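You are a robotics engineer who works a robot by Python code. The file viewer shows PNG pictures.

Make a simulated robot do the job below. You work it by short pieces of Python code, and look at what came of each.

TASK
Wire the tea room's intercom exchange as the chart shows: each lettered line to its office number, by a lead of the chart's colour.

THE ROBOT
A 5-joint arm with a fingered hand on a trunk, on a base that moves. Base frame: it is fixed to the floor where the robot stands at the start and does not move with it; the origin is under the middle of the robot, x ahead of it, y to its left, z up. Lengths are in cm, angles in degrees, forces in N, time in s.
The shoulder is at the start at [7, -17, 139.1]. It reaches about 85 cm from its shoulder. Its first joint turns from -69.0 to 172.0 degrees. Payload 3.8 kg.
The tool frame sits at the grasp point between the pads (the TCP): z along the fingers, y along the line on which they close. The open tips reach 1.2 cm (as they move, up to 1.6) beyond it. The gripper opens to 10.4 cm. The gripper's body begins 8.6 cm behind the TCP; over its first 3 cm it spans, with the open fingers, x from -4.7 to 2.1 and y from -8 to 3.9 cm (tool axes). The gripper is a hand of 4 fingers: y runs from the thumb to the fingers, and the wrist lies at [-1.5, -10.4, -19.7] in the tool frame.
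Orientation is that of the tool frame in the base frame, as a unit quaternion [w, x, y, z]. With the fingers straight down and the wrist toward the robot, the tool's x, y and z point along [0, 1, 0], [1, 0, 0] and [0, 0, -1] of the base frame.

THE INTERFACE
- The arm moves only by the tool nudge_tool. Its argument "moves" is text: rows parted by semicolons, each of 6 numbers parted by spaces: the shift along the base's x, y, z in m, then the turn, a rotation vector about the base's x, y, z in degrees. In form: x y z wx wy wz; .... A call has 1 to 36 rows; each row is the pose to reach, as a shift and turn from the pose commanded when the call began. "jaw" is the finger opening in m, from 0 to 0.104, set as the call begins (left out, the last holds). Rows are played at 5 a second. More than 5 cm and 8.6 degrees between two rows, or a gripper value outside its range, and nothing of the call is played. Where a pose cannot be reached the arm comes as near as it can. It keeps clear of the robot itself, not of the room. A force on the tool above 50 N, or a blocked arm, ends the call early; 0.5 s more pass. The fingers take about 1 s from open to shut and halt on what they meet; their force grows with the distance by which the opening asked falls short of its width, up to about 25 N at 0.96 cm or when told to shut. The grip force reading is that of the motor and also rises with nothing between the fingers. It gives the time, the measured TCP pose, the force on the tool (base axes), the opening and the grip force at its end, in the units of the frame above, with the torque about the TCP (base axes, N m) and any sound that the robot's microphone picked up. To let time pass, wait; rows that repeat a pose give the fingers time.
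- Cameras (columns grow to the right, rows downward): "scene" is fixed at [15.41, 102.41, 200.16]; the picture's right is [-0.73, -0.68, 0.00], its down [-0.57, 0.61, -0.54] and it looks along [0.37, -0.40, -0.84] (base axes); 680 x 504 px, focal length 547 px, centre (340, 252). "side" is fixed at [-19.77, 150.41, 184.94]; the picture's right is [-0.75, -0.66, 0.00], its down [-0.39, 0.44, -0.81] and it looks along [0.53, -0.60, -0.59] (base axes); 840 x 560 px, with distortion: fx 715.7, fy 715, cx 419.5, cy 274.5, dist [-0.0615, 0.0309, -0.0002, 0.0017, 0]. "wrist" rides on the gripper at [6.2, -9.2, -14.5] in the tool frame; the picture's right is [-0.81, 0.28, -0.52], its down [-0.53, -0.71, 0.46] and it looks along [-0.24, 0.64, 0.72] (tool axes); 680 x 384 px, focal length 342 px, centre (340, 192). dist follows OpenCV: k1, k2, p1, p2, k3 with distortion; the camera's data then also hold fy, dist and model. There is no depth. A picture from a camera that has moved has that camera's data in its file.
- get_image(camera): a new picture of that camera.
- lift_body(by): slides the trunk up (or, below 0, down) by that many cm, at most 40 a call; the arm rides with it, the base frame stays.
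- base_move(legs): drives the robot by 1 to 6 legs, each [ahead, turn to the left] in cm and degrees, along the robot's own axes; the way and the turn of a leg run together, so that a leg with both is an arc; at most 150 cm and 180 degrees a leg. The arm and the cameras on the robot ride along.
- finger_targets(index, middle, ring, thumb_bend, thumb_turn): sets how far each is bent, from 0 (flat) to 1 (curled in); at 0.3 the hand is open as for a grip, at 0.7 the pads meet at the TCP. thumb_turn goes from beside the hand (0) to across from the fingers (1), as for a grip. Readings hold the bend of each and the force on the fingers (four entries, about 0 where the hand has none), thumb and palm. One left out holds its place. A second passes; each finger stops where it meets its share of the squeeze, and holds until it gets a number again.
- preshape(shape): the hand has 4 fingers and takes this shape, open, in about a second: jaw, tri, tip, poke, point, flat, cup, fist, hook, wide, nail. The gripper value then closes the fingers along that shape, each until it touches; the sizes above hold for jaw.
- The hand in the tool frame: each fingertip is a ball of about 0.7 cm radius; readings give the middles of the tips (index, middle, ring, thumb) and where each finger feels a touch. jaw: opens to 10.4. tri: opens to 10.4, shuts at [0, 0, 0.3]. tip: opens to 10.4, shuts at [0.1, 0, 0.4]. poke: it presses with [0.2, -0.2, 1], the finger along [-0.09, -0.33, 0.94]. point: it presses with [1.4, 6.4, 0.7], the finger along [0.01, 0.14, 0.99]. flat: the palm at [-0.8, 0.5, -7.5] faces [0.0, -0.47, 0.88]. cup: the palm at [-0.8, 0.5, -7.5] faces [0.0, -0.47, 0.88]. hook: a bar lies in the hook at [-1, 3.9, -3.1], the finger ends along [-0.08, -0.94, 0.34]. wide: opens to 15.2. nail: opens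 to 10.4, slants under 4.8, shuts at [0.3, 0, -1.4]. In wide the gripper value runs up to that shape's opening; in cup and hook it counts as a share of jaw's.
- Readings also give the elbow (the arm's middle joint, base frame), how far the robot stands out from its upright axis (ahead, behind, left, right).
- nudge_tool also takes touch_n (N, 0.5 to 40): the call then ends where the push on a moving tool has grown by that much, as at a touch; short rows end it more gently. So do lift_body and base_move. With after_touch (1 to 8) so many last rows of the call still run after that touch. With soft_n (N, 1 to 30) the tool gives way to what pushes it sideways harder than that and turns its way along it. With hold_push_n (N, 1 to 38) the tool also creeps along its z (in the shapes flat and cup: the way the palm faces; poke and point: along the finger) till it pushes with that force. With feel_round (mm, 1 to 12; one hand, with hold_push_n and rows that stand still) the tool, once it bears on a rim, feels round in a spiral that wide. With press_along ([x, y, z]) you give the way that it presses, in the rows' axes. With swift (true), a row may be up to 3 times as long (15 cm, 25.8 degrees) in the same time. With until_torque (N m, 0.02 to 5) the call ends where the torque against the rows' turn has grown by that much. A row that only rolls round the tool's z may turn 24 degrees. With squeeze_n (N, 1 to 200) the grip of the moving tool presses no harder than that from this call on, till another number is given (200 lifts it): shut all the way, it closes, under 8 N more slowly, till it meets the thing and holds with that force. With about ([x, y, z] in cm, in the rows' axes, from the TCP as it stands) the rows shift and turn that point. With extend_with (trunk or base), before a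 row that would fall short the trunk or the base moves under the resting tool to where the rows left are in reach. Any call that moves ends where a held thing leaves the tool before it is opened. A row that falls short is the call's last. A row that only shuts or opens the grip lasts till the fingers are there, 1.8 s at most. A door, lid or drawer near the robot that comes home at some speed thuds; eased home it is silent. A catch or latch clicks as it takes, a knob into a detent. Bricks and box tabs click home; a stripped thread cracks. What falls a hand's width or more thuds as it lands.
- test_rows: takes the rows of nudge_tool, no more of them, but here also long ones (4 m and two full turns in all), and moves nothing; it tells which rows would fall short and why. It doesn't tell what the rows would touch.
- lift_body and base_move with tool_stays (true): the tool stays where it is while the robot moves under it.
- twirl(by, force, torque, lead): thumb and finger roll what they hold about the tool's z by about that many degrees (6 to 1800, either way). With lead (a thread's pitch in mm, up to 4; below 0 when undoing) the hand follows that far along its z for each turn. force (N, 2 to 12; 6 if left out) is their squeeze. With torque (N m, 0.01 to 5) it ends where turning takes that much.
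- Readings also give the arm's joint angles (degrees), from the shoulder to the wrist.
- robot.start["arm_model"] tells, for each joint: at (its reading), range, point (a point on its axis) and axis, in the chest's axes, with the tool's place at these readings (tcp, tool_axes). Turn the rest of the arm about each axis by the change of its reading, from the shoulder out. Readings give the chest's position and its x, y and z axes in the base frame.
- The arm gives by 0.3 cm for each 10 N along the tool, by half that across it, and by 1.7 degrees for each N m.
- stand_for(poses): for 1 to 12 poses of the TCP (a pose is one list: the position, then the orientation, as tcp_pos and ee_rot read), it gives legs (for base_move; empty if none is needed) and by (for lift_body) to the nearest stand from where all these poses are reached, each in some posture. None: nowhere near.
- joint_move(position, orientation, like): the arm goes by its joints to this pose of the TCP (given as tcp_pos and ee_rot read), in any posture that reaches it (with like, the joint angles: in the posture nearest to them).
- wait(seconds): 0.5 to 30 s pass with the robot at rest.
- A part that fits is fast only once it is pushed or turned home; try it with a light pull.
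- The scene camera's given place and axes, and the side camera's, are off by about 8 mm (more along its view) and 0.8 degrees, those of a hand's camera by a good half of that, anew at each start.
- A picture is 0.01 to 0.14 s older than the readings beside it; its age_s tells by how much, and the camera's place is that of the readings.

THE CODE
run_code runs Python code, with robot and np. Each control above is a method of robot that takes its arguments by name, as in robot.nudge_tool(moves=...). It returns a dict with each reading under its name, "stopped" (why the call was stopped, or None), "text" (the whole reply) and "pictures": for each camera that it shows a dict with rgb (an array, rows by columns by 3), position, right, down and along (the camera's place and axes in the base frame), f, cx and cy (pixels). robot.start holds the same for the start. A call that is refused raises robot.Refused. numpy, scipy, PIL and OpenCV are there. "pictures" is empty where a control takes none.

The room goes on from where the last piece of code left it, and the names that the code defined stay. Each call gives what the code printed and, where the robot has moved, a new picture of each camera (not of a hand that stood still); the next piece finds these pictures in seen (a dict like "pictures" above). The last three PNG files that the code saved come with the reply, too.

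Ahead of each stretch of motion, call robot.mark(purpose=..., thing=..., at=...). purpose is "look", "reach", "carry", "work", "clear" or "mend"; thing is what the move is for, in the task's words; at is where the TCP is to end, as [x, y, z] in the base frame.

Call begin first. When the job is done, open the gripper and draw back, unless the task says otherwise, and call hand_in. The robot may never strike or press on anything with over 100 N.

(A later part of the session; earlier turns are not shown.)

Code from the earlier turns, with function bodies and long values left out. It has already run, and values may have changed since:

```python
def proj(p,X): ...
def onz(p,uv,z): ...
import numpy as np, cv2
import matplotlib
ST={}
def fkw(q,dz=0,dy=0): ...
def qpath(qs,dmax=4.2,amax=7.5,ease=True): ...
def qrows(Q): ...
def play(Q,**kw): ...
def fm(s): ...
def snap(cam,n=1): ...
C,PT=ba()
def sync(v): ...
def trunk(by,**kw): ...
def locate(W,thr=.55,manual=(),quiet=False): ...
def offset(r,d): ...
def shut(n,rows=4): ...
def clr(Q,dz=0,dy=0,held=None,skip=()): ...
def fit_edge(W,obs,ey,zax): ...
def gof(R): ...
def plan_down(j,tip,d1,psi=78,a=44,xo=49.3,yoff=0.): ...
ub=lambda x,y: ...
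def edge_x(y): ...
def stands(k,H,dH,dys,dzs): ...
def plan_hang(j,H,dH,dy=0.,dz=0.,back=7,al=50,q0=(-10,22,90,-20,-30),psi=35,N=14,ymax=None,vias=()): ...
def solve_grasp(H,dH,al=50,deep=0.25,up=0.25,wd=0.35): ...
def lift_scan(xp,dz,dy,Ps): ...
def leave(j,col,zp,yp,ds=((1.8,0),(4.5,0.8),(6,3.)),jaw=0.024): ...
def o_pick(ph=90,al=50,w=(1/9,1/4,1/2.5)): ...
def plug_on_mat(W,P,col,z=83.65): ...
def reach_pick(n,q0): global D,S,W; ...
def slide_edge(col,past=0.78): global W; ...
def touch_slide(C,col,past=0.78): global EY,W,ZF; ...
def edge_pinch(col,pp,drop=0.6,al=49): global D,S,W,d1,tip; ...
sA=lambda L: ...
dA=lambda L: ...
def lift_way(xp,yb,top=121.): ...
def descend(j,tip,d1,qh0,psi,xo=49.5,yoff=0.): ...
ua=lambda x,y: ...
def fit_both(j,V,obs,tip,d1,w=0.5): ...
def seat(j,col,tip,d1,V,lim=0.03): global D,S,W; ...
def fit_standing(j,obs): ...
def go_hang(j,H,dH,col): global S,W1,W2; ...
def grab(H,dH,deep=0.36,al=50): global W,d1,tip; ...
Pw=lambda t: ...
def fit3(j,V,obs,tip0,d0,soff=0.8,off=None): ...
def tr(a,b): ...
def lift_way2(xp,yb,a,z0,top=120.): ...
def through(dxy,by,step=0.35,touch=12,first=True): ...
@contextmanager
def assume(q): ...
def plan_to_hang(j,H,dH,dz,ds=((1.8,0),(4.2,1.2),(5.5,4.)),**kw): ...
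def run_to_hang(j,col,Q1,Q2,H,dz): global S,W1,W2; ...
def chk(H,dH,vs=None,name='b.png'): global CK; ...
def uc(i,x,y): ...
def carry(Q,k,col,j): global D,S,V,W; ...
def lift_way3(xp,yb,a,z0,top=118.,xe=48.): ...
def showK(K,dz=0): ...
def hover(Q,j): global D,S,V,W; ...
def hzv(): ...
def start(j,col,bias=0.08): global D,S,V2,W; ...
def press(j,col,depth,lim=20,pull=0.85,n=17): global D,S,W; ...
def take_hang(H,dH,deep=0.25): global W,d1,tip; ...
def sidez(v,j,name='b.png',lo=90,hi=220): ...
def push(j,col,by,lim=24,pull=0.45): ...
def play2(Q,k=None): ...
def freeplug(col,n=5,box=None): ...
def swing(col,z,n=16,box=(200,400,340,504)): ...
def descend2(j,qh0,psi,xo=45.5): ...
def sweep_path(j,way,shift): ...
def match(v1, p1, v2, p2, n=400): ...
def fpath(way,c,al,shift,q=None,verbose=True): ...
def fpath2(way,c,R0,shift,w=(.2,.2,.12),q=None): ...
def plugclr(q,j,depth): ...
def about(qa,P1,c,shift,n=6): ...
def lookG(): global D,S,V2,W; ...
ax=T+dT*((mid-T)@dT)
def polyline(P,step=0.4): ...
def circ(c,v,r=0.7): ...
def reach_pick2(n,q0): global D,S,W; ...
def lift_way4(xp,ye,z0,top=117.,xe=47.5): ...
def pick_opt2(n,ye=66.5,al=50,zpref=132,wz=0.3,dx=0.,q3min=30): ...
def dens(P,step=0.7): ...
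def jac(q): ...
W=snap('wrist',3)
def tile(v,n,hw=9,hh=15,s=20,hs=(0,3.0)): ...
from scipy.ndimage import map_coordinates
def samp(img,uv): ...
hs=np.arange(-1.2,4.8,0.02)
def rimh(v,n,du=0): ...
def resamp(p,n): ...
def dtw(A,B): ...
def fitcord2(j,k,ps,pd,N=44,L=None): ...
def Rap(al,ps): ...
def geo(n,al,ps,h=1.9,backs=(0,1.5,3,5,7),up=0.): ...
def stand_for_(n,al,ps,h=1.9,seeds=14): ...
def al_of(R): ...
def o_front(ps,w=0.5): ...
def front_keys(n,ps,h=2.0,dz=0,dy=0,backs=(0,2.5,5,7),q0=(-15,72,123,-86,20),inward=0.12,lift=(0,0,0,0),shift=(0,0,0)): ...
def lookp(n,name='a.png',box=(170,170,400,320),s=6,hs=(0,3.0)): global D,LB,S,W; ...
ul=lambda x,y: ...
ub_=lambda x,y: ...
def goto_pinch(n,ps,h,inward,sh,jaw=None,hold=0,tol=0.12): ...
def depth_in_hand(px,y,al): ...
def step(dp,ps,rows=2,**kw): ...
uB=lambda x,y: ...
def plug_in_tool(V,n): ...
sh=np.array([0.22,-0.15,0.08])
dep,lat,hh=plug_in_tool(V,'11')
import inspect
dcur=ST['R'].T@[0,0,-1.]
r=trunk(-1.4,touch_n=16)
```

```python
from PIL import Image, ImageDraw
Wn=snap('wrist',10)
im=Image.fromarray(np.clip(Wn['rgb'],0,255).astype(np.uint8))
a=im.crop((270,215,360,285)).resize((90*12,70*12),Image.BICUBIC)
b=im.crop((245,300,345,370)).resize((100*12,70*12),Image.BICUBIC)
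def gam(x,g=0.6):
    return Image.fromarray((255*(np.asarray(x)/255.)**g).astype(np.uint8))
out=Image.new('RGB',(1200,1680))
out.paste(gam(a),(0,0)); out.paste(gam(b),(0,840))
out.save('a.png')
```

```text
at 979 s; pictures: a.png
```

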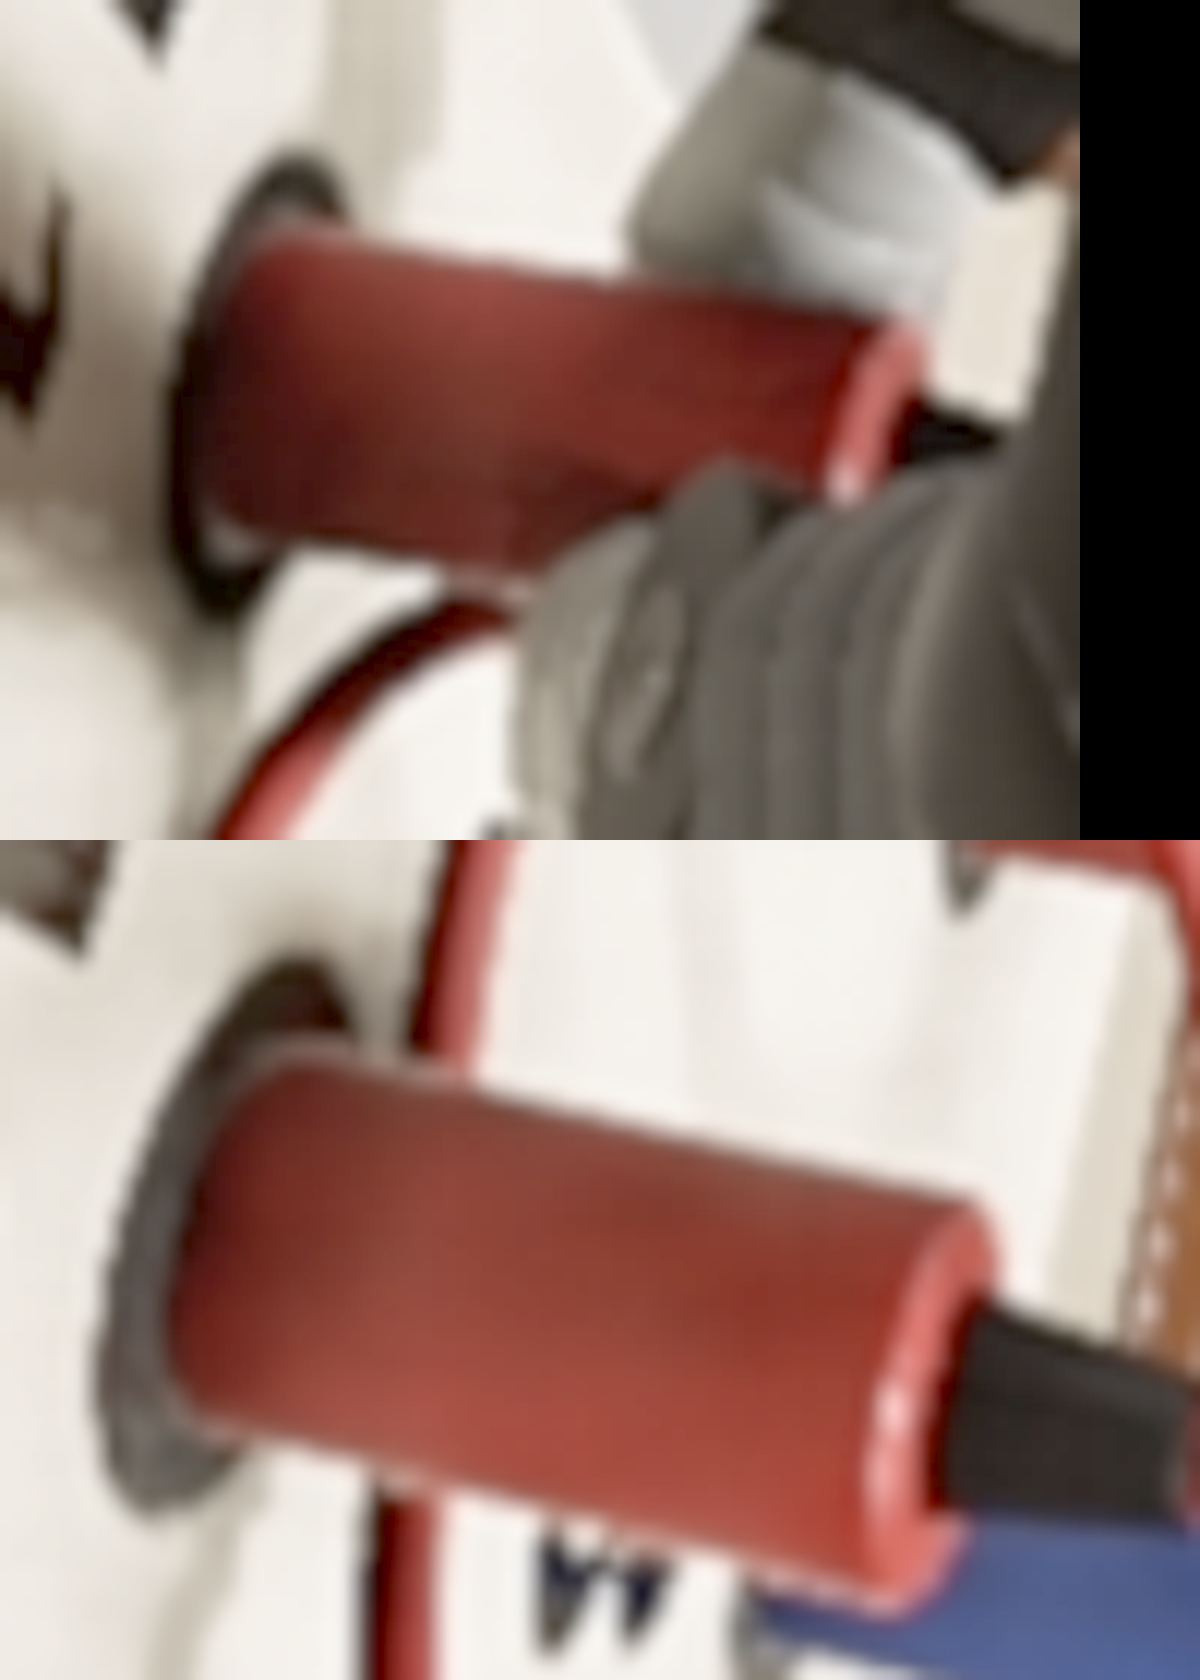

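```python
def u11(x,y): return np.array([270+x/12-0.5,215+y/12-0.5])
def u12(x,y): return np.array([245+x/12-0.5,300+(y-840)/12-0.5])
c11=(u11(300,150)+u11(225,618))/2; c12=(u12(305,955)+u12(155,1515))/2
V=locate(Wn,manual=[('11',c11),('12',c12)])
print(V.keys() if isinstance(V,dict) else type(V))
rgb=Wn['rgb'].astype(float)
def prof(n):
    P=PT[n]; d=np.array(V['position'])-P; dh=d.copy(); dh[2]=0; dh/=np.linalg.norm(dh)
    print(n,'dist',np.linalg.norm(d),'elev',np.degrees(np.arcsin(d[2]/np.linalg.norm(d))))
    hs=np.arange(-0.5,3.8,0.025)
    px=np.array([proj(V,P+0.6*dh+[0,0,h]) for h in hs])
    col=np.stack([map_coordinates(rgb[...,c],[px[:,1],px[:,0]],order=3) for c in range(3)],1)
    return hs,col
import matplotlib
matplotlib.use('Agg')
import matplotlib.pyplot as plt
fig,ax=plt.subplots(2,1,figsize=(14,9))
for i,n in enumerate(('11','12')):
    hs,col=prof(n)
    for c,cc in enumerate('rgb'): ax[i].plot(hs,col[:,c],cc)
    ax[i].plot(hs,col[:,0]-col[:,1],'k'); ax[i].set_title(n); ax[i].set_xticks(np.arange(-0.5,3.8,0.1)); ax[i].grid()
    ax[i].tick_params(axis='x',labelsize=7)
plt.tight_layout(); plt.savefig('a.png')
```

```text
shift [ 0.25 -0.12  0.11 -0.02 -0.01  0.01] res [ 0.   0.2  0.1 -0.1]
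dict_keys(['position', 'right', 'down', 'along', 'f', 'cx', 'cy', 'age_s', 'rgb', 'cam', 'tR', 'tp', 'tips', 'shift'])
Traceback (most recent call last):
  File "code531", line 14, in <module>
    import matplotlib
ModuleNotFoundError: No module named 'matplotlib'
at 979 s; pictures: none, as the robot has not moved
```

```python
res={}
for n in ('11','12'):
    res[n]=prof(n)
hs=res['11'][0]
for i,h in enumerate(hs):
    if (h<0.6 or h>2.8) and i%2==0:
        print('%.2f'%h, res['11'][1][i].round().astype(int), res['12'][1][i].round().astype(int))
```

```text
11 dist 18.9424372770083 elev 22.258739904011442
Traceback (most recent call last):
  File "code532", line 3, in <module>
    res[n]=prof(n)
           ~~~~^^^
  File "code531", line 12, in prof
    col=np.stack([map_coordinates(rgb[...,c],[px[:,1],px[:,0]],order=3) for c in range(3)],1)
                                              ~~^^^^^
IndexError: index 1 is out of bounds for axis 1 with size 1
at 979 s; pictures: none, as the robot has not moved
```

```python
def prof(n,V=V,rgb=rgb):
    P=PT[n]; d=np.array(V['position'])-P; dh=d.copy(); dh[2]=0; dh/=np.linalg.norm(dh)
    print(n,'dist',np.linalg.norm(d),'elev',np.degrees(np.arcsin(d[2]/np.linalg.norm(d))))
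    hs=np.arange(-0.5,3.8,0.025)
    px=np.array([np.ravel(proj(V,P+0.6*dh+[0,0,h])) for h in hs])
    col=np.stack([map_coordinates(rgb[...,c],[px[:,1],px[:,0]],order=3) for c in range(3)],1)
    return hs,col
res={}
for n in ('11','12'):
    res[n]=prof(n)
hs=res['11'][0]
for i,h in enumerate(hs):
    if (h<0.6 or h>2.8) and i%2==0:
        print('%.2f'%h, res['11'][1][i].round().astype(int), res['12'][1][i].round().astype(int))
```

```text
11 dist 18.9424372770083 elev 22.258739904011442
12 dist 18.097458413209054 elev 23.35803959017625
-0.50 [11  2  2] [43 33 29]
-0.45 [15  3  2] [34 17 14]
-0.40 [18  3  2] [33  6  3]
-0.35 [21  3  2] [44  6  4]
-0.30 [24  4  3] [51  7  5]
-0.25 [25  4  3] [57  9  5]
-0.20 [27  4  3] [62 11  7]
-0.15 [30  4  3] [66 14  9]
-0.10 [32  5  3] [70 15 10]
-0.05 [33  5  4] [73 17 11]
0.00 [33  5  4] [77 19 13]
0.05 [32  5  4] [82 22 15]
0.10 [32  5  4] [86 25 17]
0.15 [34  6  4] [90 27 18]
0.20 [37  7  5] [93 27 19]
0.25 [39  7  5] [96 28 20]
0.30 [42  8  6] [99 30 21]
0.35 [45 10  7] [102  32  23]
0.40 [47 12  8] [106  33  24]
0.45 [49 13  8] [109  34  25]
0.50 [49 13  8] [111  35  26]
0.55 [49 12  7] [113  35  27]
2.80 [56 52 45] [20  8  6]
2.85 [59 54 46] [19 12 10]
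2.90 [72 66 58] [17 12 11]
2.95 [80 74 64] [17 13 13]
3.00 [71 64 55] [18 14 14]
3.05 [56 50 44] [18 14 15]
3.10 [46 40 34] [18 15 15]
3.15 [38 34 28] [18 15 16]
3.20 [34 30 24] [20 16 18]
3.25 [32 28 23] [20 17 20]
3.30 [29 25 19] [20 17 23]
3.35 [26 23 17] [21 18 26]
3.40 [25 21 16] [22 20 29]
3.45 [24 20 16] [22 22 33]
3.50 [22 18 14] [23 24 38]
3.55 [20 17 13] [24 26 44]
3.60 [19 16 12] [27 28 49]
3.65 [18 15 12] [28 29 53]
3.70 [17 14 11] [36 35 65]
3.75 [16 14 10] [47 46 85]
at 979 s; pictures: none, as the robot has not moved
```

```python
print(c11,proj(V,PT['11']),c12,proj(V,PT['12']))
print(V['position'],Wn['position'],V['shift'])
print(Wn['rgb'].shape, V['rgb'].shape, V['f'],V['cx'],V['cy'])
print(proj(V,PT['11']+[0,0,3.0]),proj(V,PT['12']+[0,0,3.0]))
print(u11(860,430),u12(925,1400))
```

```text
[291.38 246.5 ] [[298.75 253.2 ]] [263.67 332.42] [[271.99 340.58]]
[ 48.66 115.05  94.31] [ 48.41 115.17  94.21] [ 0.25 -0.12  0.11]
(384, 680, 3) (384, 680, 3) 341.5 340.0 192.0
[[352.08 261.35]] [[331.37 354.77]]
[341.17 250.33] [321.58 346.17]
at 979 s; pictures: none, as the robot has not moved
```

```python
def prof(n,c,V=V,rgb=rgb):
    P=onz(V,c,87.14) if False else None
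    # ring centre on the panel plane from its pixel
    Rm=np.array([V['right'],V['down'],V['along']]).T
    d=Rm@np.array([(c[0]-V['cx'])/V['f'],(c[1]-V['cy'])/V['f'],1.]); o=np.array(V['position'])
    rng=np.linalg.norm(PT[n]-o); P=o+d/np.linalg.norm(d)*rng
    dh=o-P; el=np.degrees(np.arcsin(dh[2]/np.linalg.norm(dh))); dh[2]=0; dh/=np.linalg.norm(dh)
    hs=np.arange(-0.5,3.8,0.025)
    def pj(X):
        y=Rm.T@(X-o); return np.array([V['cx']+V['f']*y[0]/y[2],V['cy']+V['f']*y[1]/y[2]])
    px=np.array([pj(P+0.6*dh+[0,0,h]) for h in hs])
    print(n,P,el)
    col=np.stack([map_coordinates(rgb[...,k],[px[:,1],px[:,0]],order=3) for k in range(3)],1)
    return hs,col
res={'11':prof('11',c11),'12':prof('12',c12)}
hs=res['11'][0]
for i,h in enumerate(hs):
    if (h<0.45 or 2.7<h<3.4) and i%2==0:
        print('%.2f'%h, res['11'][1][i].round().astype(int), res['12'][1][i].round().astype(int))
```

```text
11 [ 65.48 119.34  86.72] 23.62555142735667
12 [ 65.08 114.89  86.7 ] 24.89856111681909
-0.50 [76 60 46] [225 217 205]
-0.45 [75 60 45] [224 216 204]
-0.40 [75 60 46] [224 216 204]
-0.35 [77 62 48] [226 218 206]
-0.30 [77 63 50] [228 220 208]
-0.25 [73 60 49] [202 195 184]
-0.20 [55 44 35] [130 123 115]
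-0.15 [26 19 13] [60 54 48]
-0.10 [8 2 0] [41 36 31]
-0.05 [7 1 0] [45 40 36]
0.00 [9 1 1] [42 37 33]
0.05 [14  2  2] [32 23 19]
0.10 [19  3  3] [21  5  4]
0.15 [22  3  3] [26  3  1]
0.20 [25  4  2] [34  4  3]
0.25 [28  4  2] [42  5  3]
0.30 [32  4  2] [49  7  4]
0.35 [36  5  4] [55  9  6]
0.40 [39  5  4] [60 12  7]
2.70 [59 10  7] [111  28  18]
2.75 [58  8  5] [112  28  19]
2.80 [62  7  4] [113  28  19]
2.85 [95 34 30] [113  27  19]
2.90 [153  84  80] [116  27  20]
2.95 [181 102  99] [153  63  57]
3.00 [154  76  72] [211 118 113]
3.05 [105  41  37] [216 116 109]
3.10 [64 24 20] [176  73  67]
3.15 [49 30 26] [112  31  26]
3.20 [53 45 40] [45  1  0]
3.25 [58 52 47] [20  4  1]
3.30 [56 52 46] [14  8  7]
3.35 [53 48 43] [14 10  8]
at 979 s; pictures: none, as the robot has not moved
```

```python
print(sh, ST['q'])
ka=front_keys('11',-18,h=1.9,backs=(0,2.5,5,8),lift=(0,0,0.1,0.8),inward=0.33,shift=sh,q0=ST['q'])
for q in ka:
    p,R=fkw(q)[:2]; print(np.round(q,1),np.round(p,2),np.round(R[:,2],2),np.round(R[:,1],2))
for ps in (-18,-10,0):
    kb=front_keys('12',ps,h=2.2,backs=(0,2.5,5,7),lift=(0,0,0,0.2),inward=0.33,shift=sh,q0=ST['q'])
    print(ps)
    for q in kb:
        p,R=fkw(q)[:2]; print(np.round(q,1),np.round(p,2),np.round(R[:,2],2),np.round(R[:,1],2))
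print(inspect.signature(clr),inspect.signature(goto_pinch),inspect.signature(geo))
```

```text
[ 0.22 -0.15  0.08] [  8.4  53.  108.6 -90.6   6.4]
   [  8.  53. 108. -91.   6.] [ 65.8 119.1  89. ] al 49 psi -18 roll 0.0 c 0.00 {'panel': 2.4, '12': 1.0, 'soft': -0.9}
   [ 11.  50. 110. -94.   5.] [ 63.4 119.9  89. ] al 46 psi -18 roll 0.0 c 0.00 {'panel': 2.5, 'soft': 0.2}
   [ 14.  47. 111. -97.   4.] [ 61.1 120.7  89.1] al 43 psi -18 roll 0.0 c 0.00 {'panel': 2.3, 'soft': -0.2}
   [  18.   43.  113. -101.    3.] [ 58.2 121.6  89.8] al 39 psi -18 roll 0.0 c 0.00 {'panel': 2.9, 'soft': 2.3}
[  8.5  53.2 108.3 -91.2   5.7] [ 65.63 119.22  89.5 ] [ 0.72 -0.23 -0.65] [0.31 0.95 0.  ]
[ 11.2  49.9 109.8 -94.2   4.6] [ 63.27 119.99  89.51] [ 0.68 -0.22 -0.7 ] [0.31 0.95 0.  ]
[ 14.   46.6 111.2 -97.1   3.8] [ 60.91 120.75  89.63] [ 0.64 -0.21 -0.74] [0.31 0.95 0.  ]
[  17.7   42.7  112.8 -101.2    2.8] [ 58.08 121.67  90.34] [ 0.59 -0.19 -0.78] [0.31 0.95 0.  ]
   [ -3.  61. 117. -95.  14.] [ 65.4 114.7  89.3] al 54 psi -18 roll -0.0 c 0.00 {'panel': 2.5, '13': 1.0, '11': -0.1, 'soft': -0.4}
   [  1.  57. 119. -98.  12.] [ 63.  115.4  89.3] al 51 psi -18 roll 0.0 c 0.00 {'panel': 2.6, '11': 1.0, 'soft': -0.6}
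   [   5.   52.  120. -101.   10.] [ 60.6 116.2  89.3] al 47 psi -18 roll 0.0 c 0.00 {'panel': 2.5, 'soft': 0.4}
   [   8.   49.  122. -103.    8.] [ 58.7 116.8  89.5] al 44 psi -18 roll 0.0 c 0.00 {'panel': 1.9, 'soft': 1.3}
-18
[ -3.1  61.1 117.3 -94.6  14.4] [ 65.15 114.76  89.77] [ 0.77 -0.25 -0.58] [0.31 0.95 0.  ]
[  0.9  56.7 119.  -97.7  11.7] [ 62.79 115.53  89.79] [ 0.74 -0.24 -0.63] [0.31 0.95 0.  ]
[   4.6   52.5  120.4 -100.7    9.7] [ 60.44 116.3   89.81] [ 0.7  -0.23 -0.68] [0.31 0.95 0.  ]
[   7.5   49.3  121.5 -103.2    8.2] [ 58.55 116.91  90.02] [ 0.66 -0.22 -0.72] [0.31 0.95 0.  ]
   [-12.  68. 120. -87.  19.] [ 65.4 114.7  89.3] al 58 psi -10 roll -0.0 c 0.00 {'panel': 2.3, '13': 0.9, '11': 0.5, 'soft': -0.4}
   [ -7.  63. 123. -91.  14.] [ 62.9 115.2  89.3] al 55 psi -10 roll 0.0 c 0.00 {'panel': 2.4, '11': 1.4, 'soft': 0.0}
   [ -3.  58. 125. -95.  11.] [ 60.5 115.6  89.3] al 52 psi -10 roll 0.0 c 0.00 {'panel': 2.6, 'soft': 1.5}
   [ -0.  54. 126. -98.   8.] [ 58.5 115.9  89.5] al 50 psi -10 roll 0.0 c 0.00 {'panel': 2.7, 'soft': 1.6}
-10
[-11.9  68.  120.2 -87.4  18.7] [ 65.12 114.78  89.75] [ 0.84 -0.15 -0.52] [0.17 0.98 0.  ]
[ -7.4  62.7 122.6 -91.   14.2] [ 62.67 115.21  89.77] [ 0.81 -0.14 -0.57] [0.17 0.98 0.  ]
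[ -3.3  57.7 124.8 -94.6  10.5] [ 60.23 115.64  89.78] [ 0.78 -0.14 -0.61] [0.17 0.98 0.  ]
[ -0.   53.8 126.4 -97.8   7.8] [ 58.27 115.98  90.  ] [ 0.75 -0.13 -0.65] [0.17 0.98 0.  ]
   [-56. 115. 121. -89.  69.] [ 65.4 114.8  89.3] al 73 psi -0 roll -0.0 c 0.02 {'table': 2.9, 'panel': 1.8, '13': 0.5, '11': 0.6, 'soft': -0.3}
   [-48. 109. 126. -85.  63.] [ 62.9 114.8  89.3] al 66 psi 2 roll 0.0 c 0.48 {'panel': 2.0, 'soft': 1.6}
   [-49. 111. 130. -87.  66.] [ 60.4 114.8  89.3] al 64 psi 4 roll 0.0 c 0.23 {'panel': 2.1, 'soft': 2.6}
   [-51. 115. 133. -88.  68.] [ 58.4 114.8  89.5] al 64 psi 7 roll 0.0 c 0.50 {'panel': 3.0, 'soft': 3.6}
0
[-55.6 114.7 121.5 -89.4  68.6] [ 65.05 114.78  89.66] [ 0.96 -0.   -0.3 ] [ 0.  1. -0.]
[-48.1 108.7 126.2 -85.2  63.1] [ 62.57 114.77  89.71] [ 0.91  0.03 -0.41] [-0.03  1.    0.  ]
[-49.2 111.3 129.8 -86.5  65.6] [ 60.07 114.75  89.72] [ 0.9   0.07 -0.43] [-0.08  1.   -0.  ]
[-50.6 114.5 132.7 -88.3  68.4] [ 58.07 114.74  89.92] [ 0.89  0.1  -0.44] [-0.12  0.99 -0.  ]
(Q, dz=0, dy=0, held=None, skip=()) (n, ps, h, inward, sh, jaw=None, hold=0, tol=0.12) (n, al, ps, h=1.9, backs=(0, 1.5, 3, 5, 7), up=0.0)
at 979 s; pictures: none, as the robot has not moved
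```

```python
ka=front_keys('11',-18,h=1.75,backs=(0,2.5,5,7),lift=(0,0,0.1,0.4),inward=0.33,shift=sh,q0=ST['q'])
kb=front_keys('12',-10,h=2.2,backs=(0,2.5,5,7),lift=(0,0,0,0.2),inward=0.33,shift=sh,q0=ST['q'])
keys=[ST['q'].copy(),ka[1],ka[2],0.75*ka[3]+0.25*kb[3],0.3*ka[3]+0.7*kb[3],kb[2]]
Q=[ST['q'].copy()]*2+list(qpath(keys,dmax=1.6,amax=4))
for q in Q: print(np.round(fkw(q)[0],2),np.round(q,1))
print(clr(Q[4:]))
print(robot.test_rows(moves=qrows(Q))['text'][:400])
```

```text
[  8.  53. 108. -91.   6.] [ 65.8 119.1  88.8] al 49 psi -18 roll 0.0 c 0.00 {'panel': 2.2, '12': 1.0, 'soft': -0.8}
   [ 11.  50. 110. -94.   5.] [ 63.4 119.9  88.8] al 46 psi -18 roll 0.0 c 0.00 {'panel': 2.3, 'soft': 0.1}
   [ 14.  47. 111. -97.   4.] [ 61.1 120.7  88.9] al 42 psi -18 roll 0.0 c 0.00 {'panel': 2.3, 'soft': -0.3}
   [ 16.  44. 112. -99.   3.] [ 59.2 121.3  89.2] al 40 psi -18 roll 0.0 c 0.00 {'panel': 2.6, 'soft': 1.3}
   [-12.  68. 120. -87.  19.] [ 65.4 114.7  89.3] al 58 psi -10 roll -0.0 c 0.00 {'panel': 2.3, '13': 0.9, '11': 0.5, 'soft': -0.4}
   [ -7.  63. 123. -91.  14.] [ 62.9 115.2  89.3] al 55 psi -10 roll 0.0 c 0.00 {'panel': 2.4, '11': 1.4, 'soft': 0.0}
   [ -3.  58. 125. -95.  11.] [ 60.5 115.6  89.3] al 52 psi -10 roll 0.0 c 0.00 {'panel': 2.6, 'soft': 1.5}
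   [ -0.  54. 126. -98.   8.] [ 58.5 115.9  89.5] al 50 psi -10 roll 0.0 c 0.00 {'panel': 2.7, 'soft': 1.6}
[ 65.34 119.5   89.43] [  8.4  53.  108.6 -90.6   6.4]
[ 65.34 119.5   89.43] [  8.4  53.  108.6 -90.6   6.4]
[ 64.62 119.65  89.39] [  9.4  51.8 109.  -91.9   5.7]
[ 63.19 120.01  89.36] [ 11.2  49.7 109.8 -94.1   4.8]
[ 61.82 120.57  89.36] [ 12.9  47.6 110.3 -95.6   4.2]
[ 60.49 120.5   89.61] [ 13.6  46.5 112.2 -97.8   4.1]
[ 59.15 119.9   89.81] [ 12.1  46.4 115.7 -99.    4.5]
[ 58.64 118.64  89.97] [  8.1  48.5 119.9 -98.7   5.5]
[ 58.96 117.21  89.87] [  4.   51.4 122.5 -98.1   6.8]
[ 59.69 116.06  89.81] [ -0.8  55.4 124.3 -96.    9.1]
[ 60.23 115.64  89.78] [ -3.3  57.7 124.8 -94.6  10.5]
{'panel': (1.8, 3, 19), 'soft': (-0.6, 0, 8)}
every row is in reach
fingertips at the last pose, as now bent (base frame): [[60.8, 116.7, 89.1], [56.2, 116.2, 93.7], [56.6, 116.0, 95.6], [60.4, 114.4, 89.5]]
at 979 s; pictures: scene, wrist, side
```

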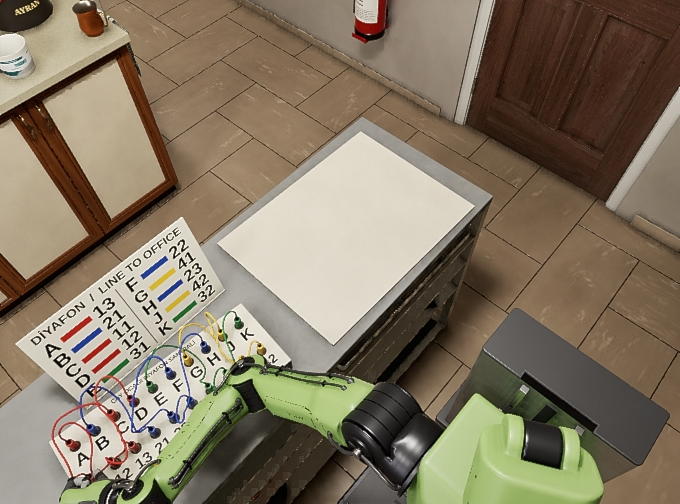

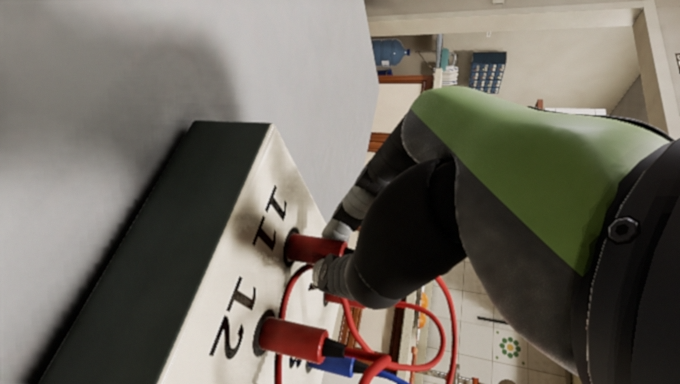

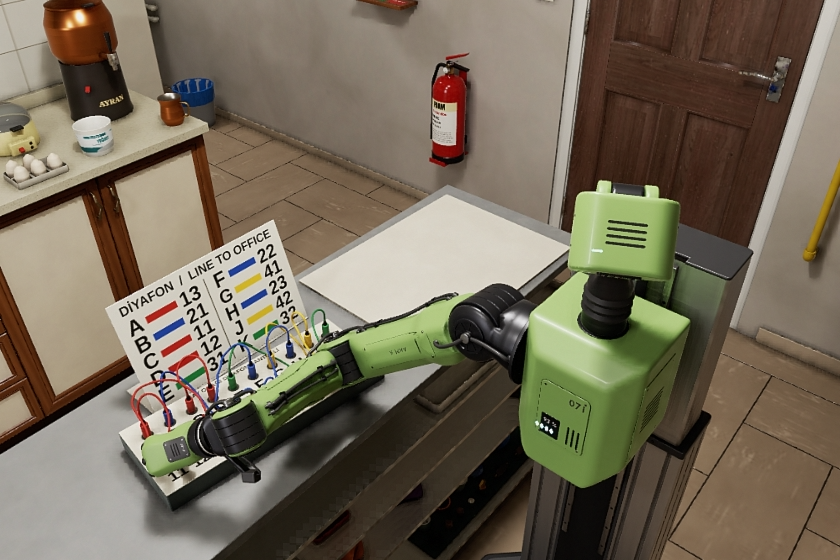

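```python
robot.mark(purpose='mend',thing='red plug in jack 12 (let go of 11 and go in front of 12)',at=[60.2,115.6,89.8])
r=play(Q,jaw=0.025)
lookp('12',box=(200,120,440,384),s=6,hs=(0,))
```

```text
t982.9 p[ 60.28 115.76  89.55] q[ -3.5  57.6 124.5 -94.3  10.6] b[10.5  73.38 91.  ] z115.49 F[ 0.  -0.4 -0.5] w2.46 g0.0 
   > joints allow a turn about the tool's z of: [0.0, 0.0]
at 983 s; pictures: scene, wrist, side, a.png
```

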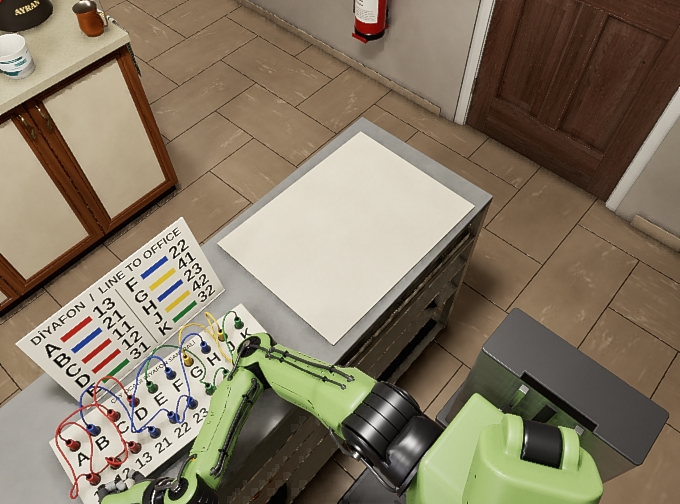

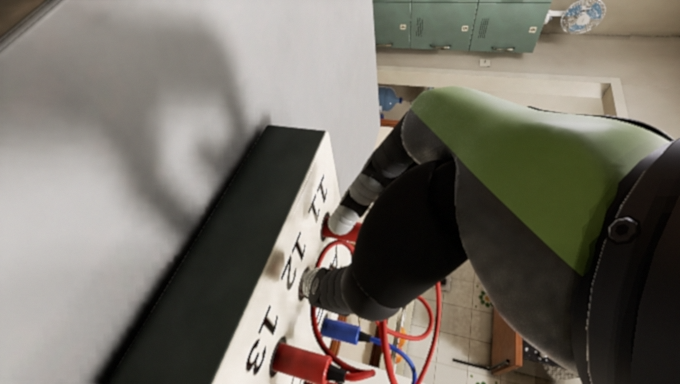

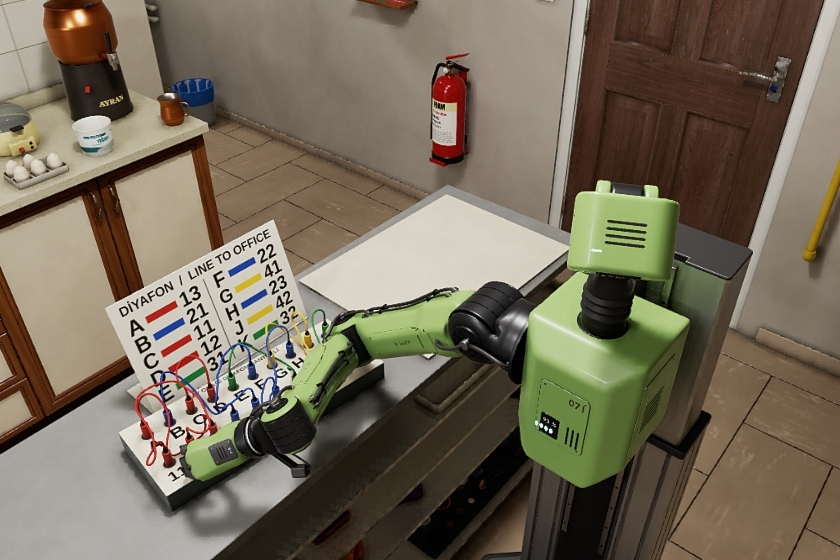

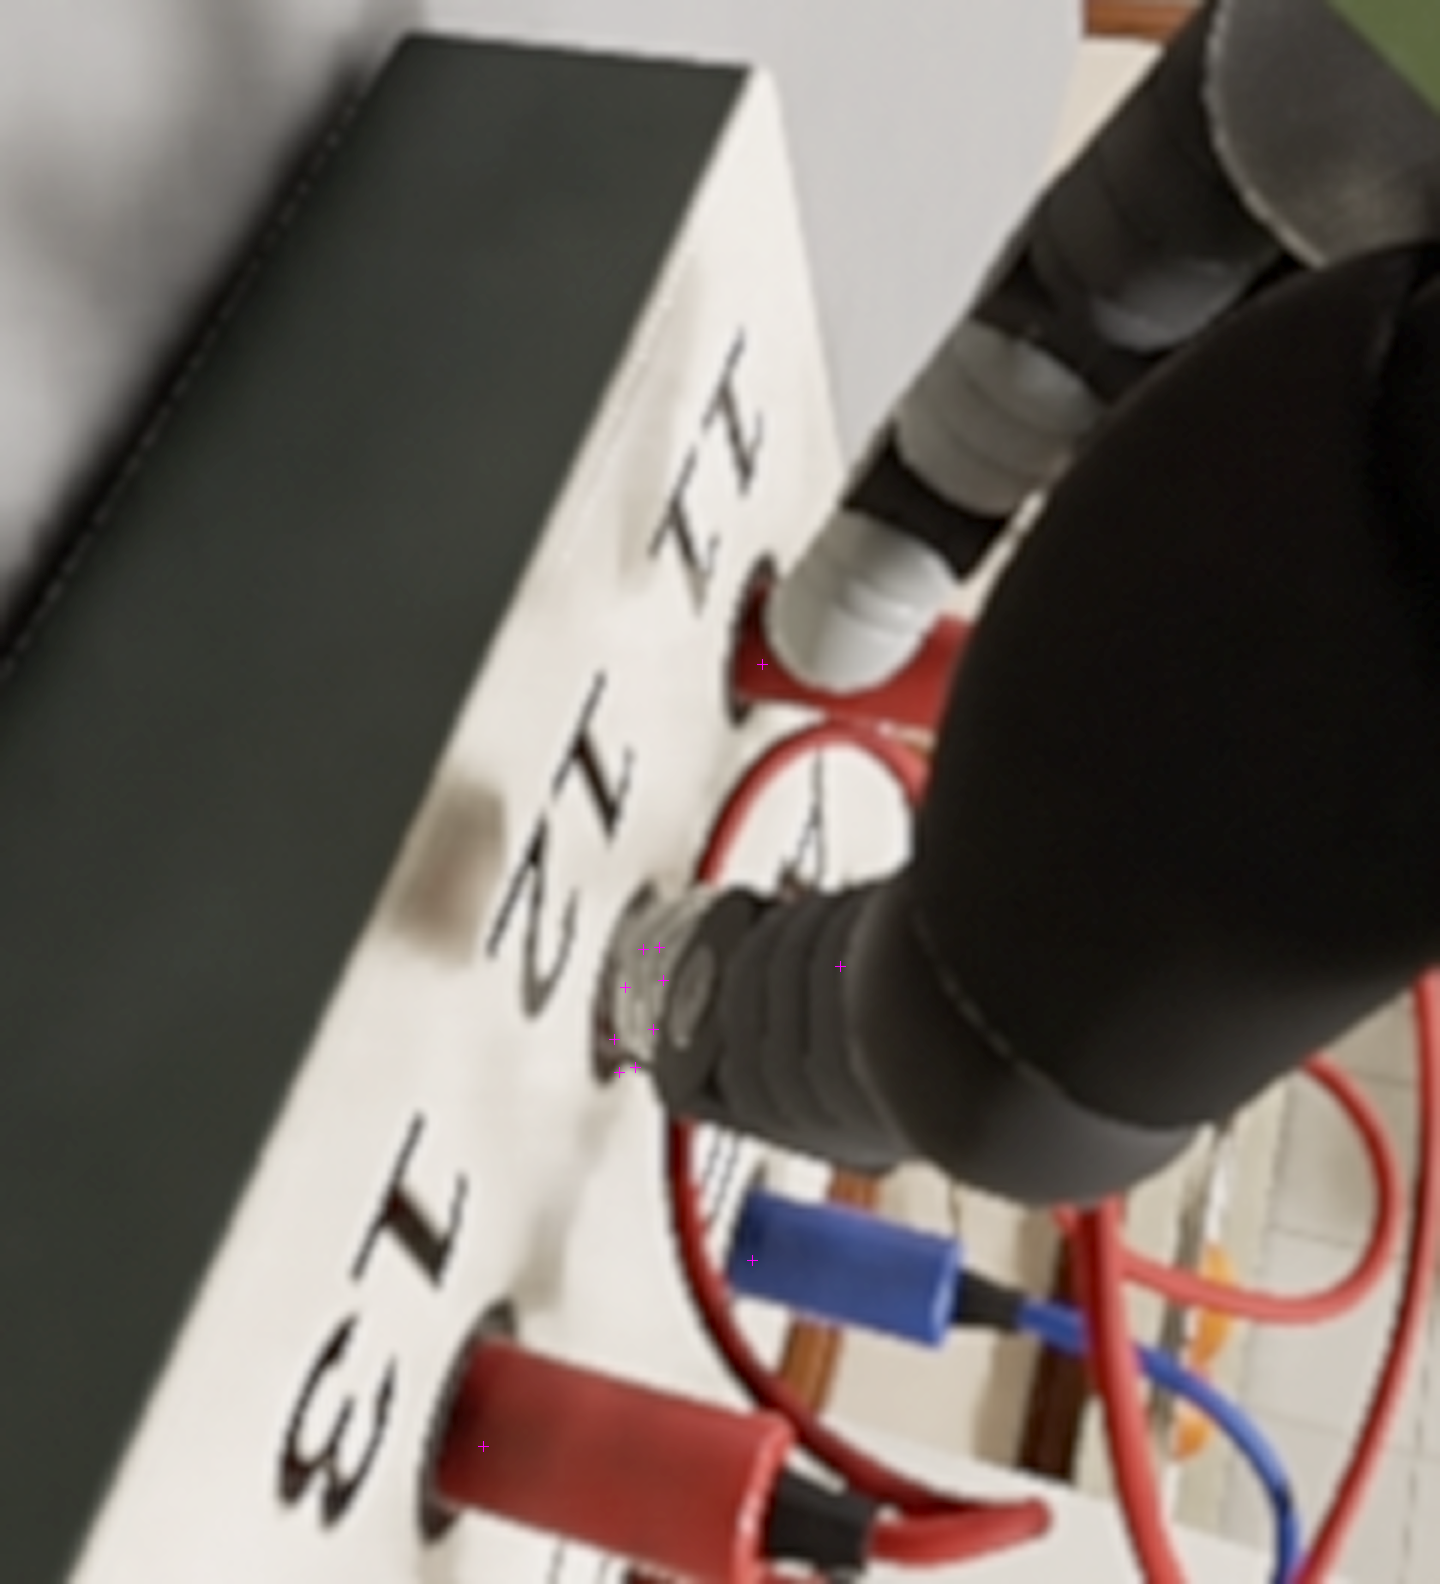

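```python
V=locate(W,manual=[('11',ul(752,638)),('12',ul(625,985)),('13',ul(468,1422))])
sh=V['shift'][:3]; print(sh)
sync(W)
kb=front_keys('12',-10,h=2.2,backs=(0,2.5,5),lift=(0,0,0),inward=0.33,shift=sh,q0=ST['q'])
Q=list(qpath([ST['q'].copy(),kb[1],kb[0]],dmax=1.3,amax=4))
for q in Q: print(np.round(fkw(q)[0],2),np.round(q,1))
print(ST['p'] if 'p' in ST else ST.keys())
```

```text
shift [ 0.31 -0.14  0.11 -0.01 -0.04 -0.04] res [-0.1  0.4  0.4 -0.2 -0.1  0. ]
[ 0.31 -0.14  0.11]
   [-12.  68. 121. -88.  19.] [ 65.3 114.7  89.2] al 58 psi -10 roll -0.0 c 0.00 {'panel': 2.3, '13': 0.9, '11': 0.5, 'soft': -0.4}
   [ -7.  62. 123. -91.  14.] [ 62.8 115.1  89.2] al 55 psi -10 roll 0.0 c 0.00 {'panel': 2.4, '11': 1.5, 'soft': 0.1}
   [ -3.  57. 125. -95.  11.] [ 60.4 115.6  89.2] al 52 psi -10 roll 0.0 c 0.00 {'panel': 2.6, 'soft': 1.4}
[ 60.99 115.62  89.58] [ -4.5  58.9 124.1 -93.4  11.6]
[ 62.12 115.39  89.6 ] [ -6.6  61.4 123.2 -91.7  13.5]
[ 63.25 115.17  89.6 ] [ -8.7  63.9 122.2 -90.   15.6]
[ 64.39 114.98  89.59] [-10.8  66.4 121.1 -88.4  17.6]
[ 64.96 114.88  89.59] [-11.8  67.6 120.5 -87.5  18.7]
[ 60.46 115.69  89.5 ]
at 983 s; pictures: none, as the robot has not moved
```

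```python
robot.mark(purpose='mend',thing='red plug in jack 12',at=[65.0,114.9,89.6])
r=play(Q,touch_n=6)
lookp('12',box=(220,150,420,384),s=6,hs=(0,))
```

```text
t985.2 p[ 65.07 114.82  89.52] q[-11.8  67.5 120.5 -87.5  18.9] b[10.5  73.38 91.  ] z115.49 F[0.1 0.4 0. ] w2.46 g0.1 
   > joints allow a turn about the tool's z of: [0.0, 0.0]
at 985 s; pictures: scene, wrist, side, a.png
```

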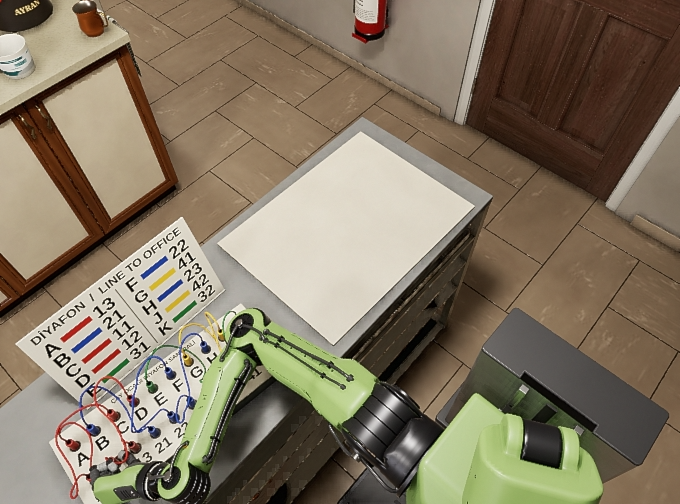

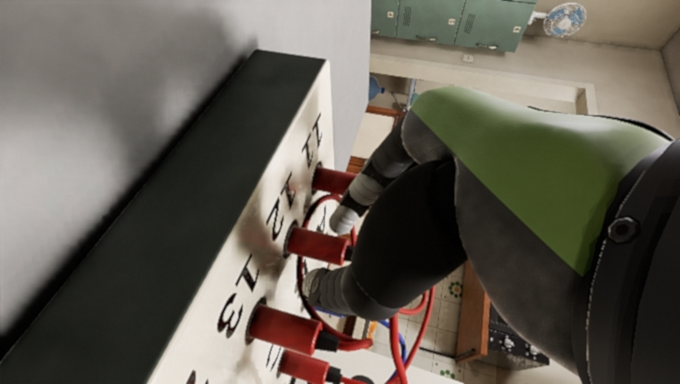

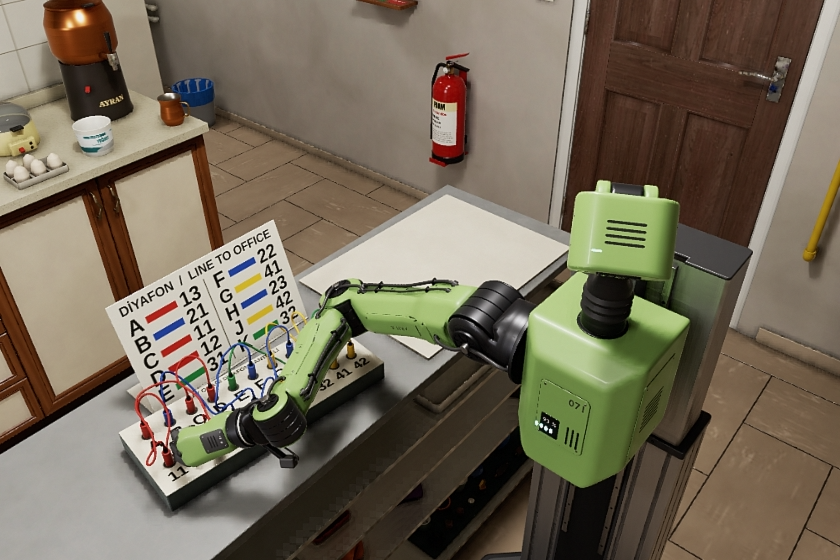

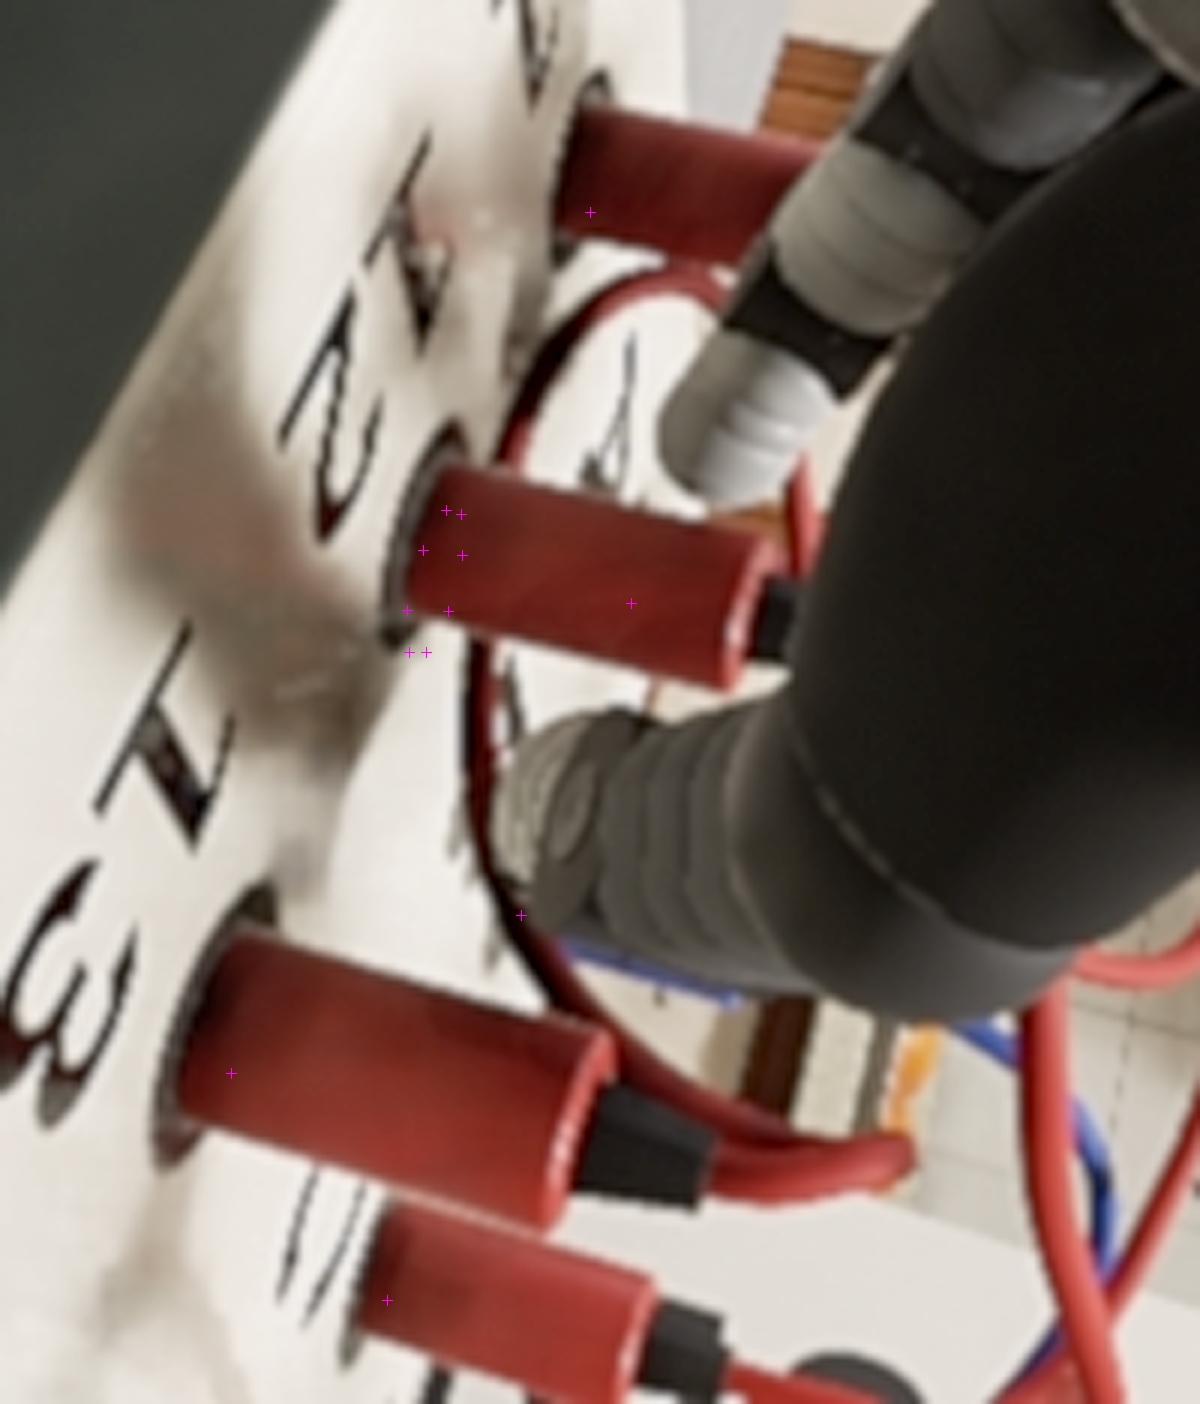

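```python
V=locate(W,manual=[('11',ul(578,170)),('12',ul(423,533)),('13',ul(215,1025))])
dep,lat,hh=plug_in_tool(V,'12')
print(dep,lat,hh)
```

```text
shift [ 0.34 -0.27  0.16  0.05 -0.02 -0.01] res [ 0.3 -0.1 -0.   0.7 -0.1 -0.2]
-0.2965372423185412 -0.044577168888729264 2.1796199239539478
at 985 s; pictures: none, as the robot has not moved
```

```python
sync(W)
r=step(0.22*hzv(),-10)
r=shut(17,5); dcur=ST['R'].T@[0,0,-1.]
print(offset(r,dcur))
```

```text
t985.9 p[ 65.1  114.84  89.55] q[-11.7  67.6 120.2 -87.5  18.5] b[10.5  73.38 91.  ] z115.49 F[-0.1  0.5  0.4] w2.46 g0.0 
   > joints allow a turn about the tool's z of: [0.0, 0.0]
error [-0.04 -0.06  0.1 ]
t988.2 p[ 65.19 114.87  89.57] q[-11.8  67.7 120.2 -87.4  18.6] b[10.5  73.38 91.  ] z115.49 F[3.5 0.5 2.1] w1.06 g16.9 
   > mean force: [1.17, 0.33, 1.11]
   > touch: [[0.35, 0.73, 0.33], -, -, [0.05, -0.73, 0.08]]
   > joints allow a turn about the tool's z of: [0.0, 0.0]
-0.4528298839272863
at 988 s; pictures: scene, wrist, side
```

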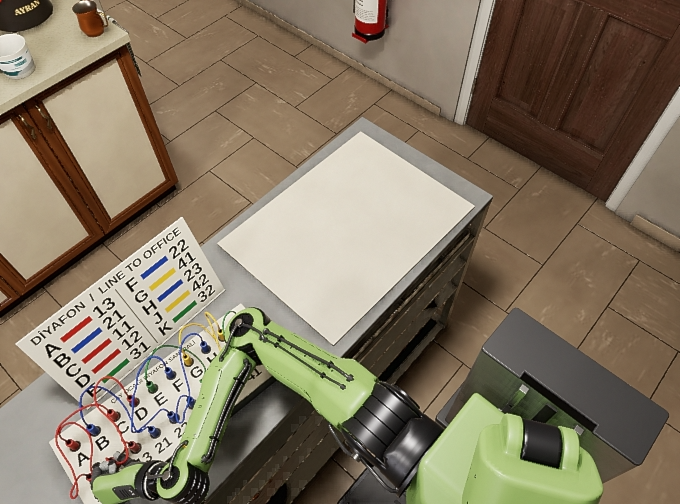

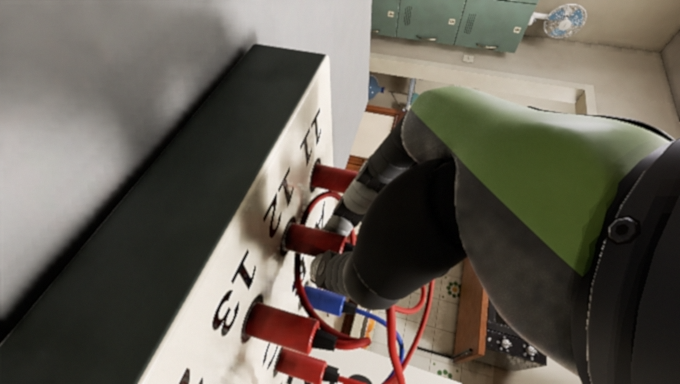

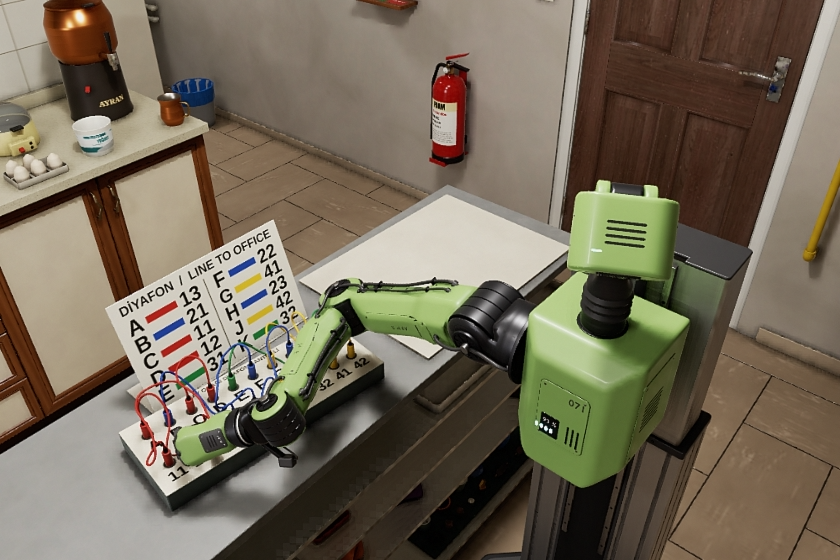

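```python
robot.mark(purpose='mend',thing='red plug in jack 12',at=[65.15,114.9,89.3])
r=trunk(-1.3,touch_n=16)
print(offset(r,dcur))
lookp('12',box=(220,150,420,384),s=6,hs=(0,))
```

```text
t989.8 p[ 65.12 114.94  89.15] q[-11.4  68.2 120.4 -87.6  18.6] b[10.5  73.38 91.  ] z114.51 F[ 2.1 -1.9  7.4] w1.06 g17.2 STOP: the force on the tool changed by as much as was asked; the commanded pose is now the measured one
   > touch: [[0.14, 0.65, 0.3], -, -, [-0.25, -0.82, 0.04]]
   > stopped: the force on the tool changed by as much as was asked; the commanded pose is now the measured one
-0.25613842889574245
at 990 s; pictures: scene, wrist, side, a.png
```

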